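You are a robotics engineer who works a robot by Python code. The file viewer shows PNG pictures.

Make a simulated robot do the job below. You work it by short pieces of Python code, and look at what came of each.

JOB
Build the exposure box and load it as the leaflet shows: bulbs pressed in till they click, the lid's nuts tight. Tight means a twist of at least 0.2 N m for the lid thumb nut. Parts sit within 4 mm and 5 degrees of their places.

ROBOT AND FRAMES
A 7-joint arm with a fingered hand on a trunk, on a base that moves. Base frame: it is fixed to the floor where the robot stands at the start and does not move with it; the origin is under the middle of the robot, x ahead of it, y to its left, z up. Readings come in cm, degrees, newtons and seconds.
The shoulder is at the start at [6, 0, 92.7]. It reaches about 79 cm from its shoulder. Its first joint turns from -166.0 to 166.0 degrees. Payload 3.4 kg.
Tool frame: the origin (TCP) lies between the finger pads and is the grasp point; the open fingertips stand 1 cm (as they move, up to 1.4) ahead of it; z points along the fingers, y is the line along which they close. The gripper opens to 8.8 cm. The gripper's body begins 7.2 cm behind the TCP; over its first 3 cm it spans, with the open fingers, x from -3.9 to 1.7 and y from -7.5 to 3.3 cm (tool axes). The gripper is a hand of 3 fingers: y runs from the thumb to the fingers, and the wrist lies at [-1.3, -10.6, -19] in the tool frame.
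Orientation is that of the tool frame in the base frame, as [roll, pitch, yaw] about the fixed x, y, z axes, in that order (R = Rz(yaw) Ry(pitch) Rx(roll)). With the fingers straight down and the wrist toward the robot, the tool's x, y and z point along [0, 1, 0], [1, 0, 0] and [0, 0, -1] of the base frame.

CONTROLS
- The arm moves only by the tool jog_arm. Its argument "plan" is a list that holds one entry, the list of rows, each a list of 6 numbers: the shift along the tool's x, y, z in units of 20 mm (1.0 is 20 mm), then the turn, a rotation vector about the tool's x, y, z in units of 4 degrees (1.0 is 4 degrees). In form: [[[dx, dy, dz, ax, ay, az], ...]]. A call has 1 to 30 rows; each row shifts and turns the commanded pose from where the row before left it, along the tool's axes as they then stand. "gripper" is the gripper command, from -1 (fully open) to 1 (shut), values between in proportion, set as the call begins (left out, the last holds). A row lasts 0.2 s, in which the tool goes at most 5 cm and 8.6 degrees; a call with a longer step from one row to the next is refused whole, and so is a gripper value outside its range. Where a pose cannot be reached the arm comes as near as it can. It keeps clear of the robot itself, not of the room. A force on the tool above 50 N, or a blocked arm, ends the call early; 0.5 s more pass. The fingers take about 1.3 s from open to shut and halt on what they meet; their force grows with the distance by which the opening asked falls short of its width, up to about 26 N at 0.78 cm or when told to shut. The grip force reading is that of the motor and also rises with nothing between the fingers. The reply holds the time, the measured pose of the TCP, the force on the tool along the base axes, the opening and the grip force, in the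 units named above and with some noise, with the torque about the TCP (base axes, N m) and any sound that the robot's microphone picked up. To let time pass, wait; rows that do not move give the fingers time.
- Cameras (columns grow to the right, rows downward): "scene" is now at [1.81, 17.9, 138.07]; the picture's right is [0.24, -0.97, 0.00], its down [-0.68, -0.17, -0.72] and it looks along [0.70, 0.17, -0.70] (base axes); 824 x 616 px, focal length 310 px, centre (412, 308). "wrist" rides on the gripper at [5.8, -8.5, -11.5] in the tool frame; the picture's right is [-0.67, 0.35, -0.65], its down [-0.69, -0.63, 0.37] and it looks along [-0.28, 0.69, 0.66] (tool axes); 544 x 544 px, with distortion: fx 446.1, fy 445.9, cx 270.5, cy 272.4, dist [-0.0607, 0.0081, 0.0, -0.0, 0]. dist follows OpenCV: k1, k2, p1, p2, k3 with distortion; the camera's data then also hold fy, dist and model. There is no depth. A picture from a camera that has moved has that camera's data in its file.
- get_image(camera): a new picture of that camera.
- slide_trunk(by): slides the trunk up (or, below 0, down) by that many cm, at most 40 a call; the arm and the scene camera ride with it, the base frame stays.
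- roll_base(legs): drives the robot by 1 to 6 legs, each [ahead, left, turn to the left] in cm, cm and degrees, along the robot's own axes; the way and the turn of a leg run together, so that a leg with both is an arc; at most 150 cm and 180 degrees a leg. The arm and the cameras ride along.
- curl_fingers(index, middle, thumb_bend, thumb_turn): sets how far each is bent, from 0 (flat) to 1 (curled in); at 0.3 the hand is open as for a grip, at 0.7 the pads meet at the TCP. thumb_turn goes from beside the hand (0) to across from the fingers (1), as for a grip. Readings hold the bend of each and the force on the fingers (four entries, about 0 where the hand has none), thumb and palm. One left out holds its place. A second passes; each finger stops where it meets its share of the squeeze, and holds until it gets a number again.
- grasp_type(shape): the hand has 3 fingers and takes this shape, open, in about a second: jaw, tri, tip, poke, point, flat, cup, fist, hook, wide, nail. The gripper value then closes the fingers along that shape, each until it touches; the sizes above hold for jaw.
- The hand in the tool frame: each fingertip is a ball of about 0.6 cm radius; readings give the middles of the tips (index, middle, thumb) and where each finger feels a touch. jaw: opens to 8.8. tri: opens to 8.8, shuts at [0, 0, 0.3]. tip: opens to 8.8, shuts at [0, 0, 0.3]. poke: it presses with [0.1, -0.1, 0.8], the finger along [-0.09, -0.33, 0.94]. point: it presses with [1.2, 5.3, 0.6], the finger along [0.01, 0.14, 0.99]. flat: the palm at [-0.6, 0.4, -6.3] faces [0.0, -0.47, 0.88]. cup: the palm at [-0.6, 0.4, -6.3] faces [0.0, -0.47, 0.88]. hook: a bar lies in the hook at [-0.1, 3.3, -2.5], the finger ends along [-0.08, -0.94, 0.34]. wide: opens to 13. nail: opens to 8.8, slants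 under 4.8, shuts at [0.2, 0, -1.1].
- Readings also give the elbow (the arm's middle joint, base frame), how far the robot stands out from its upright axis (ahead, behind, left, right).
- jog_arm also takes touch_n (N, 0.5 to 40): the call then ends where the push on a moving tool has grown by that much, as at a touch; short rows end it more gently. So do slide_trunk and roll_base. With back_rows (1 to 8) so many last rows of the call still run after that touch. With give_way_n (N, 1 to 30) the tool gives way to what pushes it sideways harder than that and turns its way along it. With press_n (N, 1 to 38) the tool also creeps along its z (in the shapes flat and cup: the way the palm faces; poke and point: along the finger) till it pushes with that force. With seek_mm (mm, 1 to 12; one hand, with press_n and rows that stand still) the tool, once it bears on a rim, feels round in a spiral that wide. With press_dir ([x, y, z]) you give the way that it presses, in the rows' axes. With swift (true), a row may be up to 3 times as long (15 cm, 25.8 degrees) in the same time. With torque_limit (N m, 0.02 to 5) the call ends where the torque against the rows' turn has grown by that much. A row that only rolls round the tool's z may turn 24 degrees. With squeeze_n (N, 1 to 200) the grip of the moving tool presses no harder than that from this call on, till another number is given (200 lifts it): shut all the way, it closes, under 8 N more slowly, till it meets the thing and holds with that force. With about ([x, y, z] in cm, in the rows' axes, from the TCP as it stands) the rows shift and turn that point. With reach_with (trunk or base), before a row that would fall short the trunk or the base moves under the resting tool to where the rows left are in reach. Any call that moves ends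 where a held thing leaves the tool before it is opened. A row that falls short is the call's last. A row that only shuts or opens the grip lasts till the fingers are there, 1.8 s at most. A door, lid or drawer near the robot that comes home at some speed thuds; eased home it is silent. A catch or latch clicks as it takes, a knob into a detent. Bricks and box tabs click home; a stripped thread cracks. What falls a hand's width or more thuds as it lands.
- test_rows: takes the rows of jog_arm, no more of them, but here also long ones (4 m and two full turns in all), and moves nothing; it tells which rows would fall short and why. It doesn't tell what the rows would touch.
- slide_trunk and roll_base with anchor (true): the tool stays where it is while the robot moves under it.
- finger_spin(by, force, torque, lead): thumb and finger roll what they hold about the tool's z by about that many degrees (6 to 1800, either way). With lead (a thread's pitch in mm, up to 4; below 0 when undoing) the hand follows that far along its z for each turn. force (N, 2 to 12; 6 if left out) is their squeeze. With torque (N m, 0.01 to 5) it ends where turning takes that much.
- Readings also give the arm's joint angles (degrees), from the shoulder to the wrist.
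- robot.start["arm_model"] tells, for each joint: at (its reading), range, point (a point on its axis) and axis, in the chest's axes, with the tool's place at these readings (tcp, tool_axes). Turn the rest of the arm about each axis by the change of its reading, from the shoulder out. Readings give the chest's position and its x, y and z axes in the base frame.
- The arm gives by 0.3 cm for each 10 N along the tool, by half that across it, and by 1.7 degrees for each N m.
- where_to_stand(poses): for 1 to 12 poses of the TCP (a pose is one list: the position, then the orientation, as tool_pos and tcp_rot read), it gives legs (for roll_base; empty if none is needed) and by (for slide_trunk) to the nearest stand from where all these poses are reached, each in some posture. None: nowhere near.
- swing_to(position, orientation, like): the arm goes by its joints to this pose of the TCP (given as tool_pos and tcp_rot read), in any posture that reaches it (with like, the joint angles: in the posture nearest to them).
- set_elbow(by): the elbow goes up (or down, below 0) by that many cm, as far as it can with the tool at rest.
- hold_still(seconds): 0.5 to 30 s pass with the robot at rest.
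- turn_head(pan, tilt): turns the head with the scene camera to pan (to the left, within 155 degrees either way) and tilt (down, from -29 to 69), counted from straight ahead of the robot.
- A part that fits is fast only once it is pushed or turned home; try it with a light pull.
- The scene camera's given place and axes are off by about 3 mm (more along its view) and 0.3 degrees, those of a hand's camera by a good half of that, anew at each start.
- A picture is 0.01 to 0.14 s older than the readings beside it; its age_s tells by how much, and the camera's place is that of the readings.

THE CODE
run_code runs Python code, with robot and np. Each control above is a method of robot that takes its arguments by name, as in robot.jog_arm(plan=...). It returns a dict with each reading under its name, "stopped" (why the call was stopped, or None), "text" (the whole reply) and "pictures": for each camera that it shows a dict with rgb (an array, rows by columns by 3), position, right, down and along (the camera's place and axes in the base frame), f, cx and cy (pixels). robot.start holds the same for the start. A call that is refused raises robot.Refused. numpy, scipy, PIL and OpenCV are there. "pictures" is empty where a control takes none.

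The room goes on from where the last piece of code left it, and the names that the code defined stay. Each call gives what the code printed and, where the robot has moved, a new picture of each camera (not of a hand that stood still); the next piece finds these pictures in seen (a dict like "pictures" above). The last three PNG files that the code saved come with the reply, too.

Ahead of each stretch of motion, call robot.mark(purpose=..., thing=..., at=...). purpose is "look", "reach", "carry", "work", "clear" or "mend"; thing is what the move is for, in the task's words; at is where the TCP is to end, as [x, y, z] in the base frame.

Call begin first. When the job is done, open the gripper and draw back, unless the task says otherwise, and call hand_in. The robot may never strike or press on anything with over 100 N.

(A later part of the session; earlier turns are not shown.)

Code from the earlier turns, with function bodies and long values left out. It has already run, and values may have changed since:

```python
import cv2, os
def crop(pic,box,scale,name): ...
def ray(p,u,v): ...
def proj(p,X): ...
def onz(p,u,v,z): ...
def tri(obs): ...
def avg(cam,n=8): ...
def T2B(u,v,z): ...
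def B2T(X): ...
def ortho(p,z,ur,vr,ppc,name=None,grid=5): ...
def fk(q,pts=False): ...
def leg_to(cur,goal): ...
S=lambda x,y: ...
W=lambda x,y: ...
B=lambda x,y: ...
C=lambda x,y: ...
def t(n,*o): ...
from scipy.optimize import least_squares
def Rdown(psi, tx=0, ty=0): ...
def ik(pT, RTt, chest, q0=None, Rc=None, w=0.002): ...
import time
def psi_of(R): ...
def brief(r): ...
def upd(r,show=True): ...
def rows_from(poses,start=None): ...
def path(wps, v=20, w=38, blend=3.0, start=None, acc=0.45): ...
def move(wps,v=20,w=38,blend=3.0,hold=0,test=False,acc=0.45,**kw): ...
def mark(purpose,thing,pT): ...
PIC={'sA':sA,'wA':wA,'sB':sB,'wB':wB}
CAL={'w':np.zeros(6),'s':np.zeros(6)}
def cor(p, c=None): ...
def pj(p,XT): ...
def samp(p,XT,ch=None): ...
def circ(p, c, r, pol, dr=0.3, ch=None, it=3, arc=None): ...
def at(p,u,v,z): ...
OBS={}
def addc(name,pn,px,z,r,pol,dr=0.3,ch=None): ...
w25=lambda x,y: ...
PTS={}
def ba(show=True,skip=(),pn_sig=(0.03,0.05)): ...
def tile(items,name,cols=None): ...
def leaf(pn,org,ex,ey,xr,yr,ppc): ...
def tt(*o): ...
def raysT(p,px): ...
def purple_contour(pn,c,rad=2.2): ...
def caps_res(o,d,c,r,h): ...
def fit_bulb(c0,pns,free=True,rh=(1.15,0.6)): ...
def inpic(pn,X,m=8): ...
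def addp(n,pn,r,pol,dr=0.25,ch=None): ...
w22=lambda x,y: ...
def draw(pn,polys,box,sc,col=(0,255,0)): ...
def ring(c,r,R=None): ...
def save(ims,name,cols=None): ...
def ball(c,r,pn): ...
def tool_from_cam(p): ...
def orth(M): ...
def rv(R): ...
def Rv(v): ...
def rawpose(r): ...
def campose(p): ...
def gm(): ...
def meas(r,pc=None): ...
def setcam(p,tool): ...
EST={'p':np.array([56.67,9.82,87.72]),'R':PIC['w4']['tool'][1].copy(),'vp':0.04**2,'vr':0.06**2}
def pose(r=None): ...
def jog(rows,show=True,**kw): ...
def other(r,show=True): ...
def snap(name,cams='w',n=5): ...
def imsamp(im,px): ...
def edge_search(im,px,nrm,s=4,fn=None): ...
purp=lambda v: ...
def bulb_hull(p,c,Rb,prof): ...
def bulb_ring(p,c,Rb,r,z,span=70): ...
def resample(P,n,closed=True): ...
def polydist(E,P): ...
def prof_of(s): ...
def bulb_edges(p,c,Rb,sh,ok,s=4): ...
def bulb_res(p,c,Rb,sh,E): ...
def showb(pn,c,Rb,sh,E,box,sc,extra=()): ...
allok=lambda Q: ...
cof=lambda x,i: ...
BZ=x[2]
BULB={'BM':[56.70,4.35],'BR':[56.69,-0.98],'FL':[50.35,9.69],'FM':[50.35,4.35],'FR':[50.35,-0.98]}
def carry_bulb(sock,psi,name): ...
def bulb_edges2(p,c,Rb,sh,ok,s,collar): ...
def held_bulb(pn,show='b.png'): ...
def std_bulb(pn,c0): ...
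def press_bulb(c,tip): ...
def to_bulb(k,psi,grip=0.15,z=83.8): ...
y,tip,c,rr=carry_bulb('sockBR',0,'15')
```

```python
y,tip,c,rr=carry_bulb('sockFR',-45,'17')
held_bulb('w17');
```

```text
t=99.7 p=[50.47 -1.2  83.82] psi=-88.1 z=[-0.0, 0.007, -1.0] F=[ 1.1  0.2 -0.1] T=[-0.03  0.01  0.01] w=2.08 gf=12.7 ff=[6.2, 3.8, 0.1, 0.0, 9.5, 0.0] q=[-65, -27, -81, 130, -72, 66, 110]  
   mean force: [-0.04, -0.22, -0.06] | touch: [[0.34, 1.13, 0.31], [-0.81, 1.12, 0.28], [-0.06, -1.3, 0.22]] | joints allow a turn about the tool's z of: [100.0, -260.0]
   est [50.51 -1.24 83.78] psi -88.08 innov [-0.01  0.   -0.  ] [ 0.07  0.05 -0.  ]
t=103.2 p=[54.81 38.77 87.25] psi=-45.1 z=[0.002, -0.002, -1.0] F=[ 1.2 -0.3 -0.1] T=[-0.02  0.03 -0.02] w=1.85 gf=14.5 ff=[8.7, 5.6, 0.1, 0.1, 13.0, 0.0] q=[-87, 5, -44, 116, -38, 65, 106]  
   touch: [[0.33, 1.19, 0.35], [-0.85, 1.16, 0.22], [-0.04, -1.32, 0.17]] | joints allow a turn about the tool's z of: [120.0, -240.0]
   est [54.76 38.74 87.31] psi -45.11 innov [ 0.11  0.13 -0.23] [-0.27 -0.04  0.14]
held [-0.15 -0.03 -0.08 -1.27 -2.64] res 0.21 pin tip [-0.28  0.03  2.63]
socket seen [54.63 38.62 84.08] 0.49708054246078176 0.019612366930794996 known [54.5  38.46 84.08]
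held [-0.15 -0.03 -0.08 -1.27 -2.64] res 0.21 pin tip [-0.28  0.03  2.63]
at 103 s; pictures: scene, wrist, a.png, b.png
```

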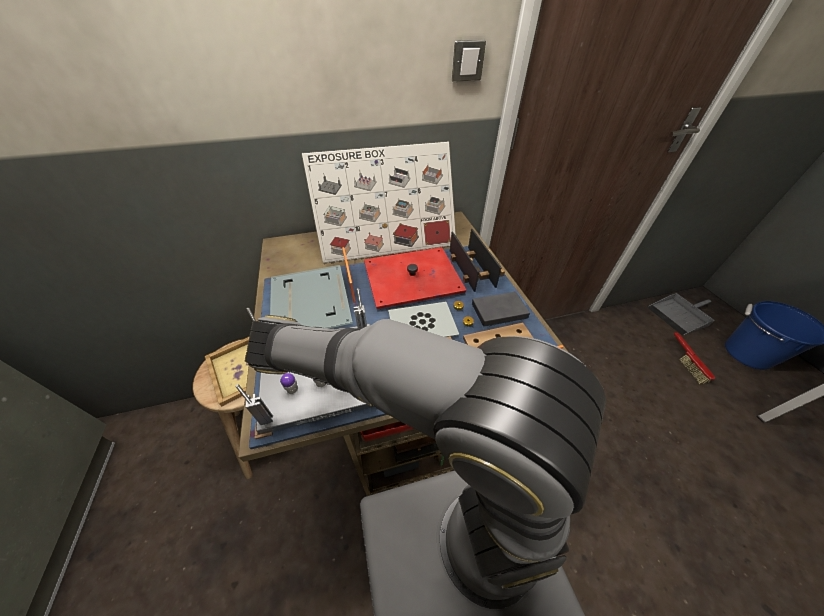

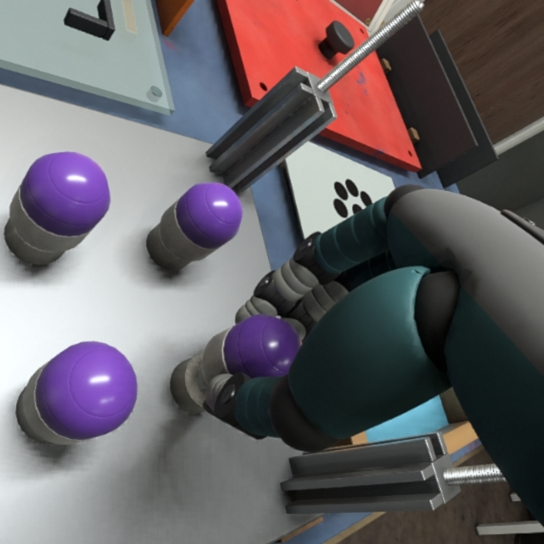

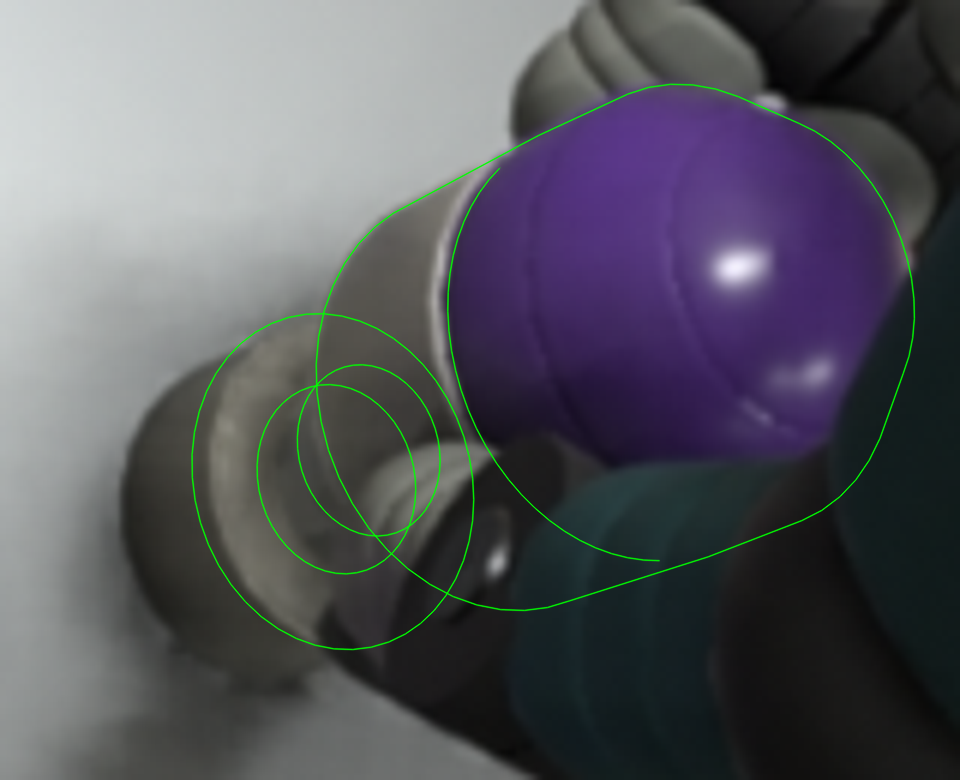

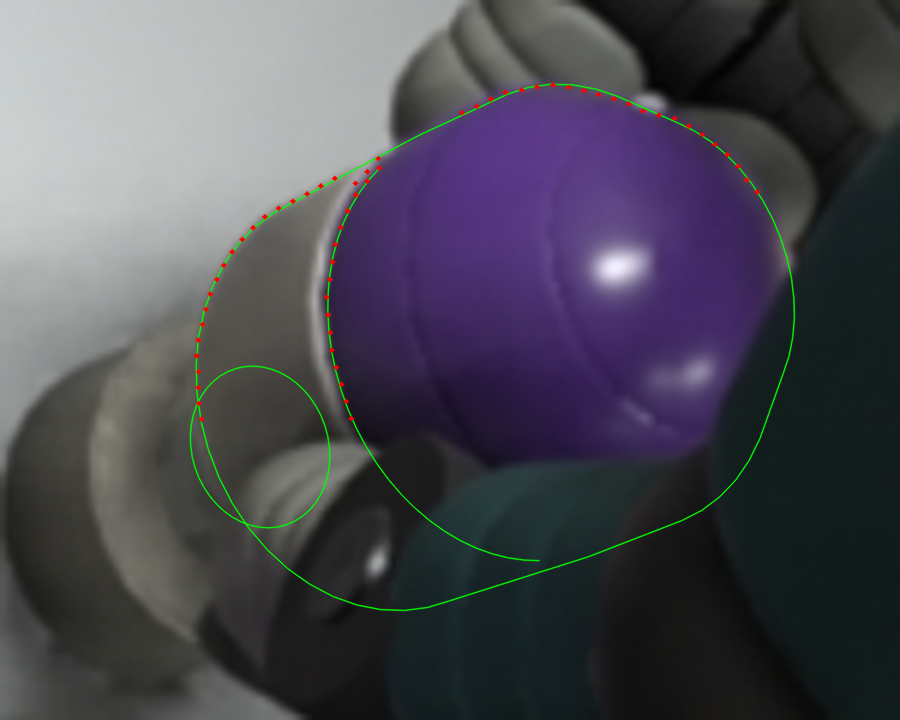

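```python
ok=press_bulb([54.48,38.39],tip);print(ok)
snap('18')
def vortho(pn,z,ur,vr,ppc):
    return ortho(cor(PIC[pn]),z,ur,vr,ppc,None,1)
tile([('w11',(20,180,160,310),5),('w5',(190,90,280,180),7),('w17',(270,55,350,135),8),('w17',(400,420,490,520),6.5)],'a.png',2)
tile([('w3',(325,0,495,210),3.6),('w8',(300,0,480,200),3.6),('w10',(235,0,420,180),3.6),('w17',(370,0,505,190),3.6)],'b.png',2)
```

```text
t=105.8 p=[54.75 38.63 85.66] psi=-45.2 z=[0.007, -0.002, -1.0] F=[ 1.  -1.8 12.5] T=[-0.04 -0.03  0.  ] w=1.89 gf=15.0 ff=[10.4, 7.5, 0.0, 0.1, 14.3, 0.0] q=[-87, 6, -43, 118, -38, 62, 108]  
   mean force: [1.28, -0.99, 5.5] | touch: [[0.29, 1.15, 0.32], [-0.77, 1.21, 0.35], [-0.22, -1.28, 0.23]] | joints allow a turn about the tool's z of: [130.0, -240.0] | heard: snap
   est [54.69 38.63 85.64] psi -45.20 innov [ 0.07 -0.02 -1.15] [-0.19  0.14  0.11]
t=107.1 p=[54.73 38.58 85.88] psi=-45.2 z=[0.004, -0.006, -1.0] F=[ 1.8 -1.8 -5.3] T=[-0.03 -0.05  0.02] w=1.86 gf=15.3 ff=[9.2, 5.8, 0.1, 0.0, 11.0, 0.1] q=[-87, 6, -43, 118, -38, 63, 108]  
   mean force: [1.9, -2.11, -5.84] | touch: [[0.3, 1.16, 0.35], [-0.9, 1.23, 0.27], [-0.05, -1.2, 0.14]] | joints allow a turn about the tool's z of: [120.0, -240.0]
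   est [54.68 38.57 85.86] psi -45.15 innov [-0.   -0.06 -0.7 ] [ 0.06 -0.23 -0.04]
True
at 107 s; pictures: scene, wrist, a.png, b.png
```

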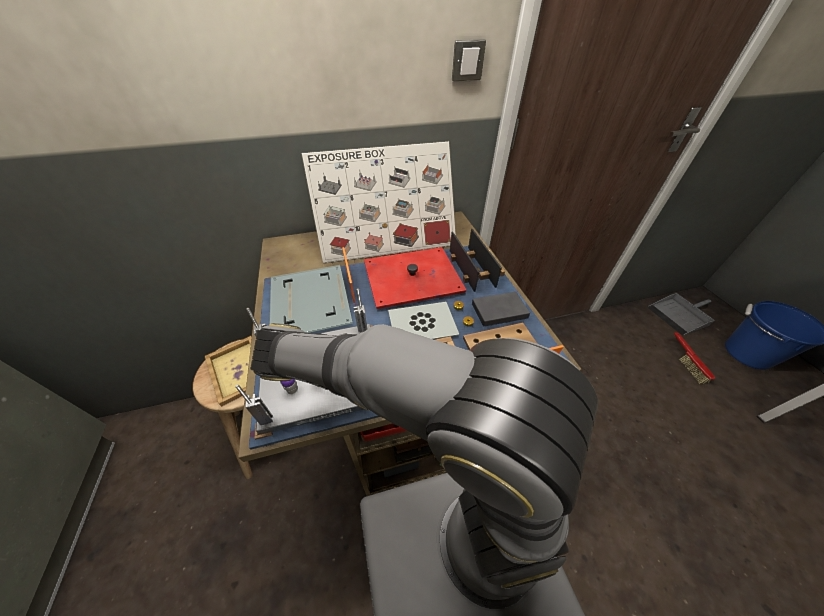

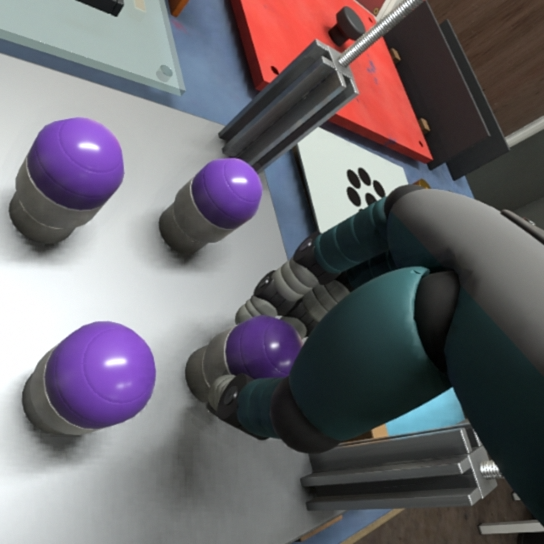

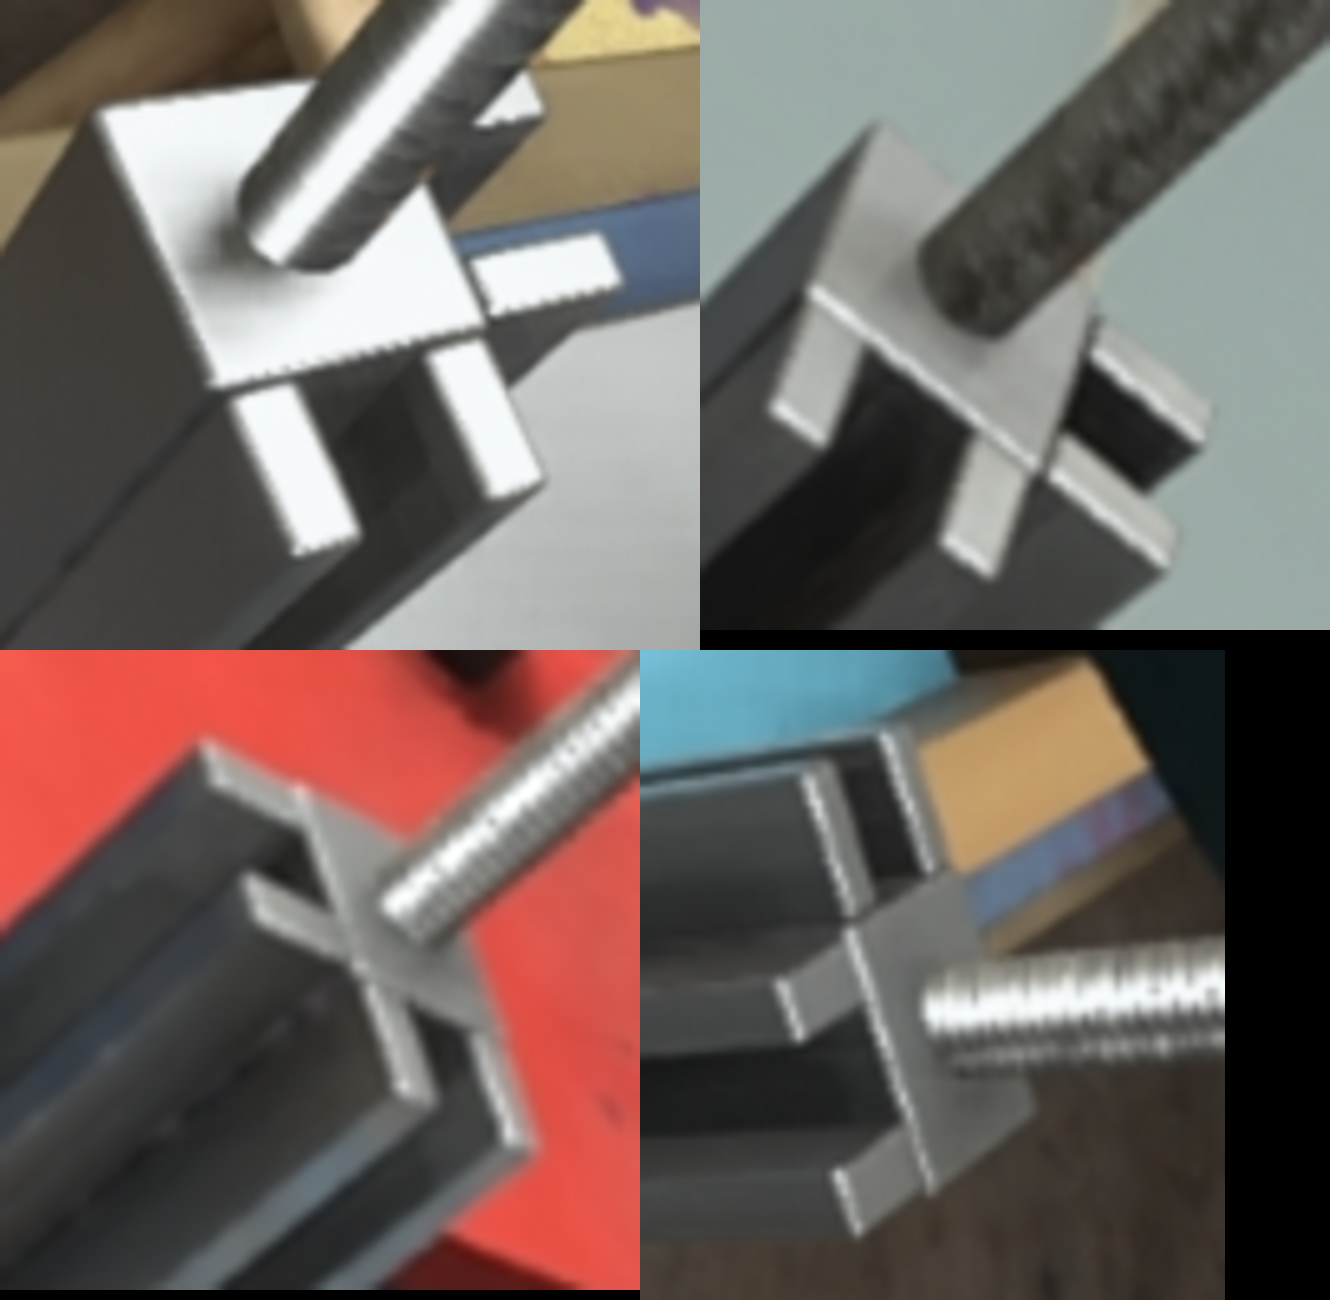

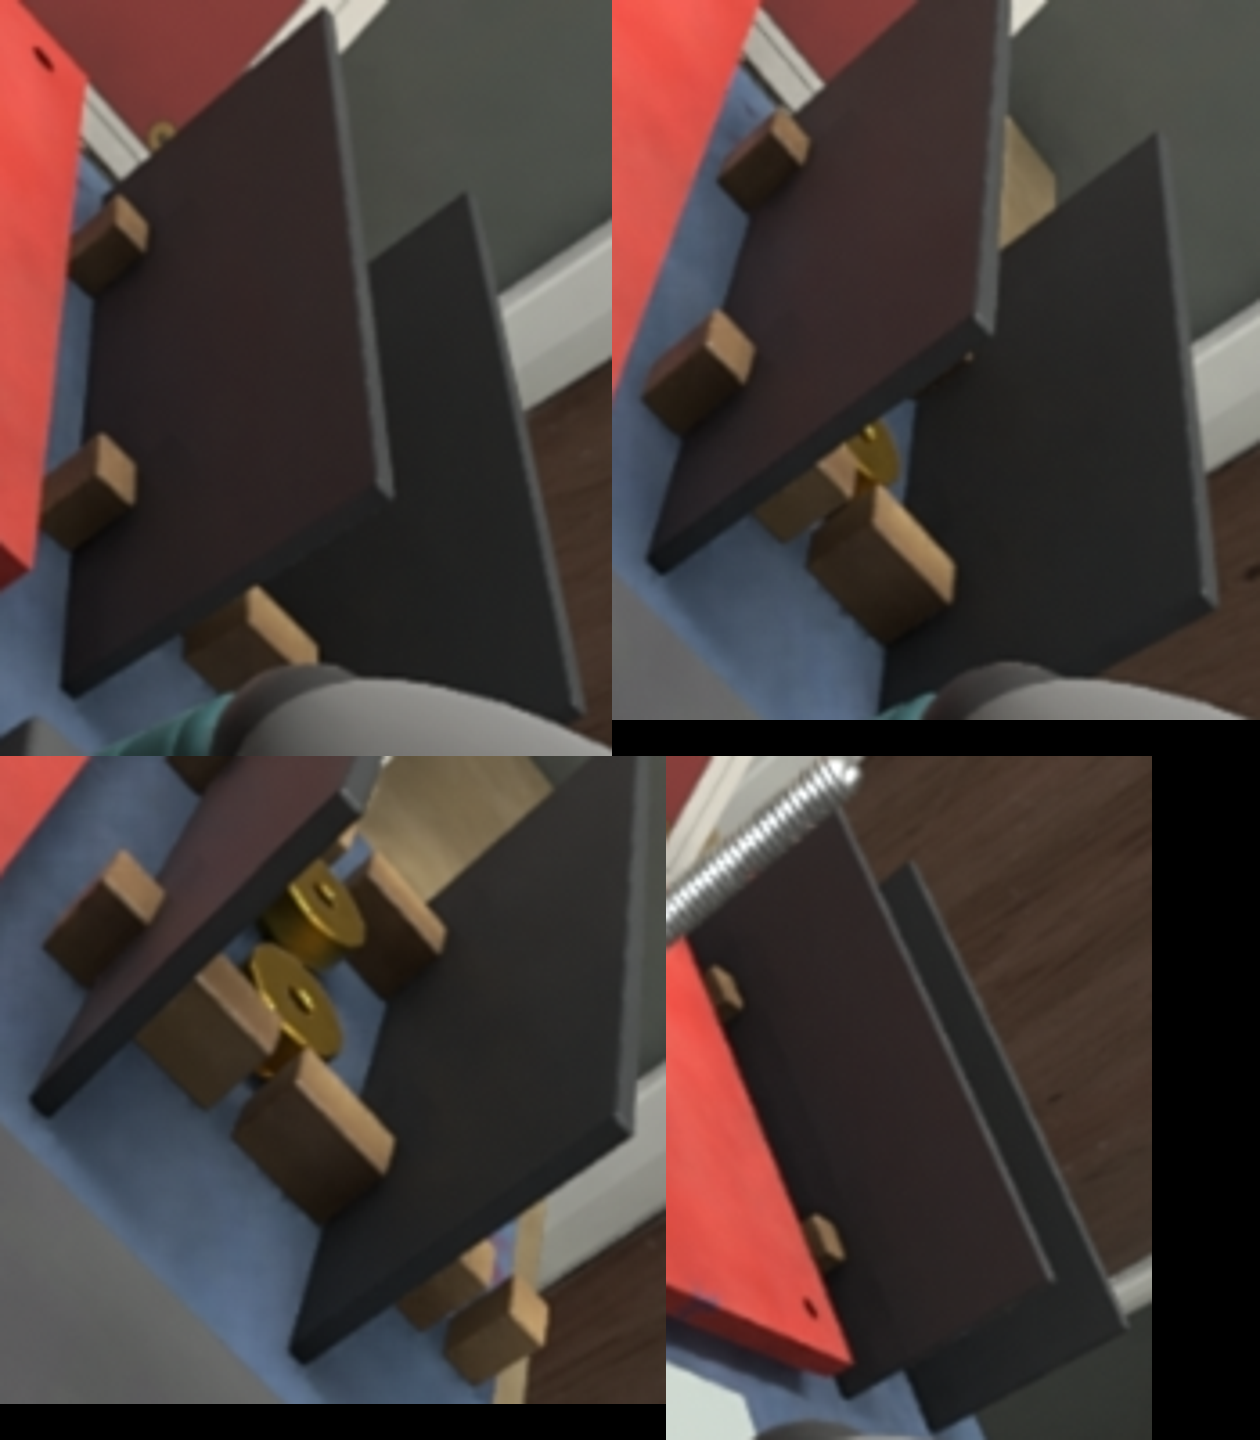

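```python
def cp(o,sc,off=(0,0)): return lambda x,y:np.array([o[0]+(x-off[0])/sc-.5,o[1]+(y-off[1])/sc-.5])
SG={'FL':(-1,1),'FR':(-1,-1),'BL':(1,1),'BR':(1,-1)}
# local codes: A=h, a=h-t, b=-h+t, B=-h, L=-h-L
pk={('FL','w11'):(cp((20,180),5),dict(AA=(100,110),AB=(216,385),BB=(487,322),AL=(298,555),aL=(360,533),bL=(492,497),BL=(543,478),LB=(622,283),Lb=(602,234),La=(543,110))),
('BL','w5'):(cp((190,90),7,(700,0)),dict(AA=(878,122),BA=(812,290),BB=(1038,470),LA=(772,407),La=(822,445),Lb=(942,542),LB=(992,578),BL=(1166,565),bL=(1182,530),aL=(1200,443),AL=(1215,408))),
('BR','w17'):(cp((270,55),8,(0,650)),dict(AL=(203,742),aL=(218,778),bL=(247,877),BL=(260,915),AB=(300,787),BB=(360,962),BA=(492,1030),LB=(402,1095),Lb=(437,1105),La=(510,1142),LA=(537,1150))),
('FR','w17'):(cp((400,420),6.5,(640,650)),dict(LB=(805,772),Lb=(835,760),La=(882,733),BB=(850,930),AB=(930,1192),AA=(1035,1110),BA=(962,872),BL=(780,980),bL=(800,1040),aL=(838,1172),AL=(858,1233))),
('BL','w1'):(cp((55,115),7),dict(AA=(390,98),LA=(285,205),La=(305,222),Lb=(360,268),LB=(382,287),BL=(492,298),AL=(540,243))),
('BR','w1'):(cp((235,275),6,(630,0)),dict(AL=(990,115),BL=(972,178),LB=(1000,262),LA=(1052,303)))}
for (po,pn),(f,d) in pk.items():
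    for k,px in d.items(): OBS[('P'+po+k,pn)]=f(*px)
OBS[('rodBR','w17')]=cp((370,0),3.6,(666,756))(848,770)
addp('lidFL','w17',.33,1,ch=[1,0,0]);addp('lidFR','w17',.33,1,ch=[1,0,0])
for i in (1,2): addp('dot%d'%i,'w17',.8,1,.3)
for i in (0,3,4,6,7): addp('dot%d'%i,'w15',.8,1,.3)
addp('sockFR','w13',.62,1)
BX=np.array([57.6,44.05,0,8.5,10.45,.65,.75,.3,90.3,95.35,3.1,5.6,84.08])
def boxpt(n,b=None):
    b=BX if b is None else b;cu,cv,yw,au,av,h,L,t_,zp,zr,su_,sv_,zs=b
    if n[0]=='P':
        s=SG[n[1:3]];m={'A':h,'a':h-t_,'b':-h+t_,'B':-h,'L':-h-L,'0':0};x=[s[0]*(au+m[n[3]]),s[1]*(av+m[n[4]]),zp]
    elif n[:3]=='rod': s=SG[n[3:]];x=[s[0]*au,s[1]*av,zr]
    else: x=[{'F':-1,'B':1}[n[4]]*su_,{'L':1,'M':0,'R':-1}[n[5]]*sv_,zs]
    c,s=np.cos(np.radians(yw)),np.sin(np.radians(yw));return np.array([cu+c*x[0]-s*x[1],cv+s*x[0]+c*x[1],x[2]])
isbox=lambda n:n[0]=='P' or n[:3] in('rod','soc')
DP={}
def cor(p,c=None):
    k='w' if 'dist' in p else 's';c=CAL[k]+p.get('dp',0) if c is None else c
    q=dict(p);Rm=orth(np.stack([p['right'],p['down'],p['along']],1))
    q['position']=p['position']+Rm@c[:3];Rm=Rm@Rv(c[3:6]);q['right'],q['down'],q['along']=Rm.T;return q
def ba(show=True,pn_sig=(0.06,0.1),only=None):
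    global BX
    from scipy.sparse import lil_matrix
    names=sorted({n for n,_ in OBS if not isbox(n) and sum(1 for m,_ in OBS if m==n)>1});pics=sorted({p for n,p in OBS if n in names or isbox(n)})
    X0=np.array([PTS[n] if n in PTS else B2T(tri([(cor(PIC[p]),*OBS[(m,p)]) for m,p in OBS if m==n])[0]) for n in names])
    idx={p:[n for n,q in OBS if q==p and (n in names or isbox(n))] for p in pics};sg={p:np.array([0.3 if n[:3] in('soc','dot','tra','lid') else 0.6 for n in idx[p]])[:,None] for p in pics};ob={p:np.array([OBS[(n,p)] for n in idx[p]]) for p in pics}
    pr=np.array([.17]*3+[.17]*3+[.3,.3,.5,.3,.3,.3]);ps=np.array([pn_sig[0]]*3+[pn_sig[1]]*3);nb=len(BX);o1=12+nb;o2=o1+6*len(pics);bn=sorted({n for n,_ in OBS if isbox(n)})
    def f(x,det=False):
        D=x[o1:o2].reshape(-1,6);X=dict(zip(names,x[o2:].reshape(-1,3)));X.update({n:boxpt(n,x[12:o1]) for n in bn});o=[x[:12]/pr,(D/ps).ravel()];dd={}
        for j,p in enumerate(pics):
            q=cor(PIC[p],(x[:6] if p[0]=='w' else x[6:12])+D[j]);e=np.atleast_2d(pj(q,np.array([X[n] for n in idx[p]])))-ob[p];dd[p]=e;o.append((e/sg[p]).ravel())
        return dd if det else np.concatenate(o)
    x0=np.r_[CAL['w'],CAL['s'],BX,np.concatenate([PIC[p].get('dp',np.zeros(6)) for p in pics]),X0.ravel()]
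    s=least_squares(f,x0,loss='soft_l1',f_scale=2,max_nfev=15)
    CAL['w'],CAL['s'],BX=s.x[:6],s.x[6:12],s.x[12:o1];sd=np.sqrt(np.diag(np.linalg.inv(s.jac.T@s.jac)))
    PTS.update(zip(names,s.x[o2:].reshape(-1,3)));PTS.update({n:boxpt(n) for n in bn})
    dd=f(s.x,True)
    for j,p in enumerate(pics): PIC[p]['dp']=s.x[o1+6*j:o1+6*j+6]
    print('cal',CAL,'\nbox',BX,'\nsd',sd[:o1])
    if show:
        for p in pics: print(p,len(dd[p]),'rms %.2f max %.2f %s'%(np.sqrt((dd[p]**2).mean()),abs(dd[p]).max(),idx[p][abs(dd[p]).max(1).argmax()]),PIC[p]['dp'])
    for i,n in enumerate(names):
        if show and (only is None or n.startswith(only)): print(n,PTS[n],sd[o2+3*i:][:3])
f3=cp((325,0),3.6);f8=cp((300,0),3.6,(612,0));f10=cp((235,0),3.6,(0,756));f17=cp((370,0),3.6,(666,756))
for n,d in {'dk1TFl':dict(w3=f3(375,485),w8=f8(975,315),w10=f10(342,792)),'dk1TFr':dict(w3=f3(393,498),w8=f8(993,335),w10=f10(360,813),w17=f17(1055,1282)),
'dk1BFl':dict(w3=f3(62,686),w8=f8(647,559),w10=f10(29,1102)),'dk1BFr':dict(w3=f3(73,698),w8=f8(661,574),w10=f10(48,1120),w17=f17(848,1400)),
'dk2TFl':dict(w8=f8(1203,594),w10=f10(613,1115),w3=f3(572,707)),'dk2TFr':dict(w8=f8(1217,607),w10=f10(632,1134),w3=f3(585,716),w17=f17(1130,1330)),
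'dk2TBl':dict(w3=f3(464,192),w8=f8(1156,132),w17=f17(911,862),w2=w25(981,435)),'dk1TBl':dict(w3=f3(323,6),w2=w25(899,354),wA=W(1091,382)[1:]),'dk2BFr':dict(w10=f10(303,1364),w17=f17(936,1432))}.items():
    for pn,px in d.items(): OBS[(n,pn)]=np.array(px)
t0=time.time();ba(only=('dk','lid','nut'));print(time.time()-t0)
```

```text
lidFL w17 [74.29 27.93 82.63] 0.33 0.006 [1.03 0.46]
lidFR w17 [74.25  6.91 82.6 ] 0.32 0.019 [0.7 0.4]
dot1 w17 [67.47 21.06 81.89] 0.8 0.01 [1.4  0.42]
dot2 w17 [68.09 19.27 81.86] 0.8 0.008 [1.6  0.37]
dot0 w15 [65.74 19.48 81.87] 0.89 0.005 [1.52 0.46]
dot3 w15 [67.33 17.68 81.87] 0.81 0.004 [1.35 0.39]
dot4 w15 [65.58 17.08 81.87] 0.81 0.007 [1.41 0.4 ]
dot6 w15 [63.32 19.63 81.87] 0.82 0.006 [1.54 0.55]
dot7 w15 [64.14 21.29 81.87] 0.82 0.004 [1.62 0.46]
sockFR w13 [54.6  38.47 84.08] 0.63 0.004 [ 0.77 -1.99]
cal {'w': array([-0.1 ,  0.01, -0.09, -0.09,  0.13,  0.11]), 's': array([ 0.18, -0.03,  0.06,  0.05,  0.12, -0.01])} 
box [57.54 44.04 -0.09  8.5  10.48  0.64  0.83  0.31 90.01 95.35  3.09  5.59 84.13] 
sd [0.11 0.08 0.12 0.06 0.06 0.06 0.15 0.17 0.15 0.12 0.12 0.1  0.06 0.05 0.09 0.02 0.02 0.   0.01 0.01 0.17 0.17 0.01 0.01 0.17]
sA 21 rms 0.10 max 0.26 rodBL [-0.    0.01 -0.02 -0.   -0.01  0.01]
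sB 25 rms 0.15 max 0.57 rodFL [ 0.01 -0.01  0.02  0.01  0.02 -0.01]
w1 22 rms 0.44 max 1.39 PBRLB [ 0.04 -0.03  0.02  0.03 -0.06  0.05]
w10 11 rms 0.17 max 0.37 dk1TFr [-0.01 -0.07 -0.01  0.06 -0.02 -0.01]
w11 13 rms 0.70 max 1.70 PFLBB [-0.01  0.03  0.04 -0.02  0.1   0.  ]
w12 2 rms 0.03 max 0.04 trayBL [ 0.05  0.    0.02 -0.01  0.04  0.  ]
w13 1 rms 0.03 max 0.05 sockFR [-0.01  0.05 -0.02 -0.05 -0.    0.  ]
w15 5 rms 0.02 max 0.04 dot7 [-0.02 -0.    0.01  0.01 -0.03  0.01]
w17 32 rms 0.46 max 1.34 PFRAB [-0.07 -0.02 -0.04  0.01 -0.02  0.03]
w2 15 rms 0.16 max 0.63 dk2TBl [ 0.    0.01  0.02 -0.04  0.   -0.03]
w3 18 rms 0.26 max 0.98 nut2 [ 0.02  0.03 -0.02 -0.02  0.03  0.08]
w4 9 rms 0.11 max 0.28 nut2 [ 0.01 -0.05 -0.01  0.04  0.05  0.02]
w5 16 rms 0.50 max 1.23 PBLAA [-0.04 -0.03 -0.03  0.06  0.02 -0.13]
w8 11 rms 0.16 max 0.29 dk1BFr [ 0.   -0.    0.02 -0.03 -0.05 -0.02]
w9 1 rms 0.04 max 0.05 sockBR [ 0.02  0.05 -0.02 -0.05  0.02 -0.01]
wA 23 rms 0.20 max 0.93 nut1 [-0.01  0.03  0.01 -0.04 -0.08  0.02]
wB 2 rms 0.03 max 0.05 sockFL [ 0.01  0.    0.   -0.    0.04 -0.  ]
dk1BFl [73.01  2.99 81.02] [0.15 0.09 0.19]
dk1BFr [73.06  2.58 80.97] [0.11 0.08 0.18]
dk1TBl [91.81  3.18 87.99] [0.3  0.15 0.2 ]
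dk1TFl [73.06  2.97 87.84] [0.14 0.08 0.18]
dk1TFr [72.98  2.6  87.89] [0.11 0.08 0.17]
dk2BFr [73.01 -3.55 81.05] [0.13 0.11 0.19]
dk2TBl [92.12 -3.14 87.91] [0.18 0.13 0.18]
dk2TFl [72.69 -3.02 87.94] [0.16 0.12 0.18]
dk2TFr [72.92 -3.54 87.91] [0.13 0.1  0.18]
lidBL [91.19 27.95 82.67] [0.26 0.08 0.23]
lidBR [91.09  7.   82.68] [0.18 0.1  0.19]
lidFL [74.27 28.   82.62] [0.07 0.06 0.17]
lidFR [74.18  7.04 82.64] [0.09 0.07 0.17]
nut1 [68.5   9.26 82.32] [0.09 0.06 0.18]
nut2 [62.88  8.95 82.29] [0.07 0.06 0.17]
5.194250106811523
at 107 s; pictures: none, as the robot has not moved
```

```python
EST['p'][2]=max(EST['p'][2],85.98)
Rg=Rdown(-90,0,20);G=np.array([82.5,2.88,86.6]);pre=G-4.5*Rg[:,2]
p,R0=pose()
wps=[(np.r_[p[:2],91.5],R0),([58.5,29,93],Rdown(-55,0,4)),([72,9,94],Rdown(-80,0,16)),(pre,Rg)]
move(wps,test=True)
mark('clear','bulb',p+[0,0,5]);jog([[0]*6]*2,gripper=0.15,show=False)
mark('reach','long wall',G)
move(wps,v=22,blend=4)
snap('19','ws')
tile([('w19',(0,0,544,544),2.2)],'a.png')
```

```text
16 every row is in reach
fingertips at the last pose, as now bent (base frame): [[78.4, 22.7, 90.4], [77.0, 22.4, 90.0], [77.0, 25.6, 90.4]]
t=113.0 p=[81.01  3.02 90.7 ] psi=-89.9 z=[0.335, 0.002, -0.942] F=[-0.6 -0.  -0.9] T=[-0.01  0.02 -0.02] w=3.71 gf=0.0 ff=[0.1, 0.1, 0.0, 0.0, 0.0, 0.1] q=[-14, 51, -48, 55, 4, 58, 83]  
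   joints allow a turn about the tool's z of: [10.0, -140.0]
   est [81.    2.99 90.75] psi -89.91 innov [ 0.05  0.15 -0.1 ] [ 0.12 -0.39 -0.07]
at 113 s; pictures: scene, wrist, a.png
```

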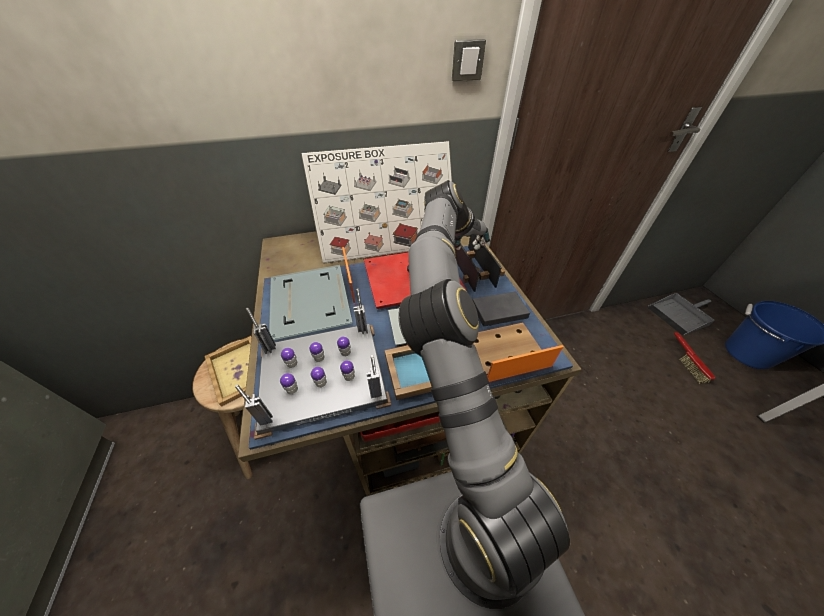

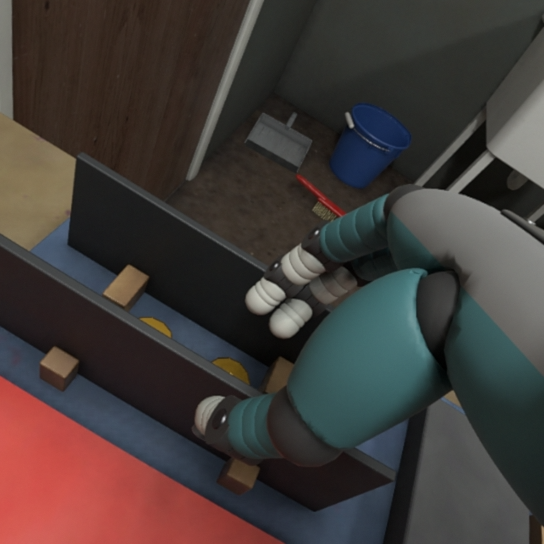

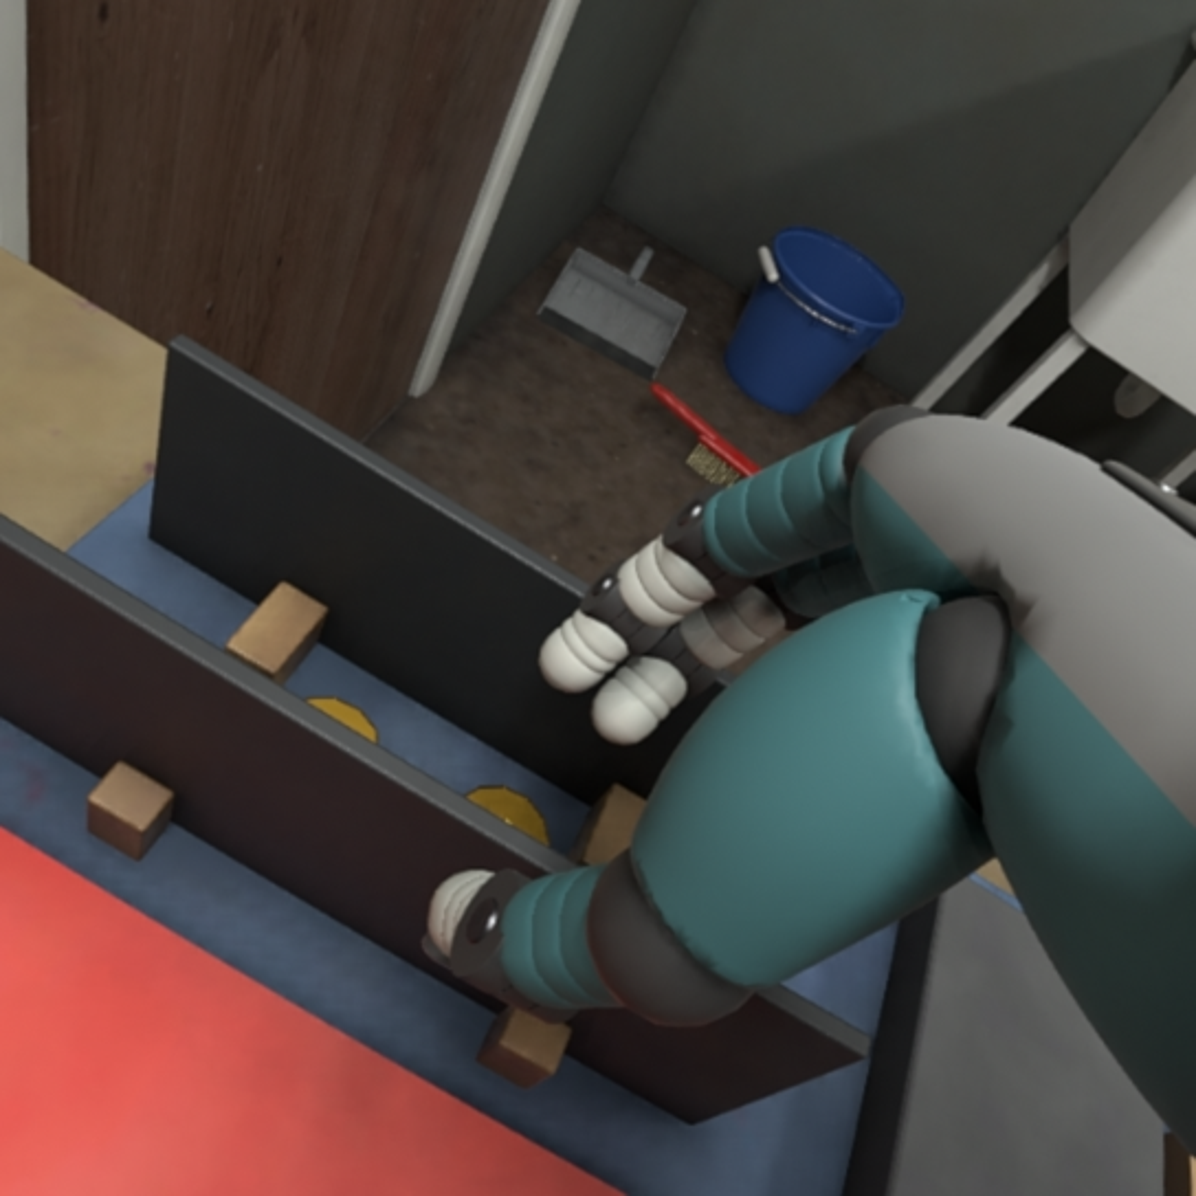

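```python
from matplotlib.path import Path as MPath
```

```text
Traceback (most recent call last):
  File "code43", line 2, in <module>
    from matplotlib.path import Path as MPath
ModuleNotFoundError: No module named 'matplotlib'
at 113 s; pictures: none, as the robot has not moved
```

```python
def polymask(polys,shape=(544,544)):
    m=np.zeros(shape,np.uint8)
    for P in polys: cv2.fillPoly(m,[np.array(P,np.int32)],1)
    return m
HAND=[(232,300),(245,275),(295,238),(312,216),(385,187),(400,178),(460,186),(544,208),(544,527),(505,482),(445,400),(345,455),(320,472),(285,468),(235,466),(186,436),(190,400),(205,372),(228,345)]
HM=polymask([HAND])
def box_edges(c,R,dims,eye,skip=()):
    # edges of the faces turned to the eye; name: axis + signs of the two other axes
    h=np.array(dims)/2;e=R.T@(eye-c);out=[]
    for ax in range(3):
        a,b=[i for i in range(3) if i!=ax]
        for sa in (-1,1):
            for sb in (-1,1):
                va,vb=sa*e[a]>h[a],sb*e[b]>h[b]
                nm='xyz'[ax]+'-+'[sa>0]+'-+'[sb>0]
                if (va or vb) and nm not in skip: out.append((nm,ax,a,sa,b,sb,va and vb))
    return out
def edge_pts(c,R,dims,ed,ts):
    nm,ax,a,sa,b,sb,_=ed;P=np.zeros((len(ts),3));h=np.array(dims)/2;P[:,ax]=ts*h[ax];P[:,a]=sa*h[a];P[:,b]=sb*h[b];return P@R.T+c
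def meas_box(pn,c,R,dims,s,mask=None,skip=(),inner=True,gmin=2.0,sel=None):
    p=cor(PIC[pn]);eye=B2T(p['position']);out=[];H,Wd=p['rgb'].shape[:2]
    if 'gam' not in PIC[pn]: PIC[pn]['gam']=255*(PIC[pn]['rgb']/255.)**0.6
    for ed in box_edges(c,R,dims,eye,skip):
        if dims[ed[1]]<1 or (ed[6] and not inner): continue
        n=int(max(dims[ed[1]]*3,8));ts=np.linspace(-1,1,n+2)[1:-1];X=edge_pts(c,R,dims,ed,ts);Q=pj(p,X);T=pj(p,edge_pts(c,R,dims,ed,ts+1e-3))-Q;T/=np.linalg.norm(T,axis=1)[:,None];N=np.stack([T[:,1],-T[:,0]],1)
        m=(Q[:,0]>s+1)&(Q[:,1]>s+1)&(Q[:,0]<Wd-s-2)&(Q[:,1]<H-s-2)&((X-eye)@B2T(p['along'])>1)
        if mask is not None: m&=mask[np.clip(Q[:,1].astype(int),0,H-1),np.clip(Q[:,0].astype(int),0,Wd-1)]==0
        if sel is not None: m&=sel(ed[0],X)
        if m.sum()<2: continue
        E,g=edge_search(PIC[pn]['gam'],Q[m],N[m],s);k=g>gmin
        if k.sum()>1: out.append((ed,ts[m][k],E[k],N[m][k]))
    return p,out
def res_box(M,c,R,dims):
    p,out=M
    return np.concatenate([((np.atleast_2d(pj(p,edge_pts(c,R,dims,ed,ts)))-E)*N).sum(1) for ed,ts,E,N in out]+[np.zeros(0)])
def show_box(pn,c,R,dims,M=None,box=(0,0,544,544),sc=2,extra=()):
    eye=B2T(cor(PIC[pn])['position']);P=[edge_pts(c,R,dims,ed,np.linspace(-1,1,30)) for ed in box_edges(c,R,dims,eye)]
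    al=B2T(cor(PIC[pn])['along']);P=[x[((x-eye)@al)/np.linalg.norm(x-eye,axis=1)>0.7] for x in P];im=draw(pn,[x for x in P if len(x)>1]+list(extra),box,sc)
    if M:
        for ed,ts,E,N in M[1]:
            for e in E: cv2.circle(im,tuple((((e+.5-box[:2])*sc-.5)*16).round().astype(int).tolist()),24,(255,0,0),-1,cv2.LINE_AA,4)
    return im
def fit_box(views,c,R,dims,sig,ss=(5,3,2,1.5),verbose=True):
    # sig: prior sd of centre(3, own axes), rotation(3, deg), dims(3)
    c0=np.array(c,float);R0=R.copy();d0=np.array(dims,float);sig=np.array(sig,float);x=np.zeros(9);mk=lambda x:(c0+R0@x[:3],R0@Rv(x[3:6]),d0+x[6:])
    for s in ss:
        Ms=[meas_box(pn,*mk(x),s,**{**dict(mask=HM if pn[0]=='w' else None,inner=s<=2),**kw}) for pn,kw in views]
        so=least_squares(lambda z:np.r_[np.concatenate([res_box(M,*mk(z*sig)) for M in Ms])/0.6,z*1.5],x/sig,loss='cauchy',f_scale=1.5);x=so.x*sig
    c,R,d=mk(x);sd=np.sqrt(np.diag(np.linalg.inv(so.jac.T@so.jac)))*sig
    if verbose: print('box c',c,'rot',rv(R),'dims',d,'res %.2f n %d'%(np.median(abs(so.fun))*.6,len(so.fun)),'sd',sd)
    return c,R,d,Ms
nobot=lambda nm,X:X[:,2]>83.2
c1,R1,d1,M1=fit_box([('w19',{}),('w3',dict(sel=nobot)),('w8',dict(sel=nobot)),('w10',dict(sel=nobot)),('w2',dict(sel=nobot))],[82.55,2.85,84.45],np.eye(3),[19.1,.42,6.9],[.3,.2,.2,2,.3,1,.2,.05,.2])
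c2,R2,d2,M2=fit_box([('w19',dict(sel=lambda n,X:X[:,0]>83)),('w3',dict(sel=lambda n,X:X[:,2]>87)),('w8',dict(sel=lambda n,X:X[:,2]>86)),('w10',dict(sel=lambda n,X:(X[:,2]>86)|(X[:,0]<75)))],[82.55,-3.3,84.45],np.eye(3),[19.1,.42,6.9],[.3,.2,.2,2,.3,1,.2,.05,.2])
save([show_box('w19',c1,R1,d1,M1[0],(0,130,420,544),2.2),show_box('w8',c1,R1,d1,M1[2],(290,0,480,200),2.5)],'a.png')
save([show_box('w19',c2,R2,d2,M2[0],(0,130,420,544),2.2),show_box('w10',c2,R2,d2,M2[3],(235,0,425,200),2.5)],'b.png')
```

```text
box c [82.82  2.7  84.47] rot [ 0.21  0.06 -0.29] dims [19.34  0.47  6.78] res 0.26 n 531 sd [0.02 0.01 0.02 0.14 0.05 0.04 0.05 0.01 0.04]
box c [82.36 -3.32 84.39] rot [-0.47 -0.09 -0.24] dims [20.23  0.    6.93] res 0.12 n 507 sd [0.03 0.02 0.02 0.18 0.06 0.09 0.07 0.01 0.04]
at 113 s; pictures: a.png, b.png
```

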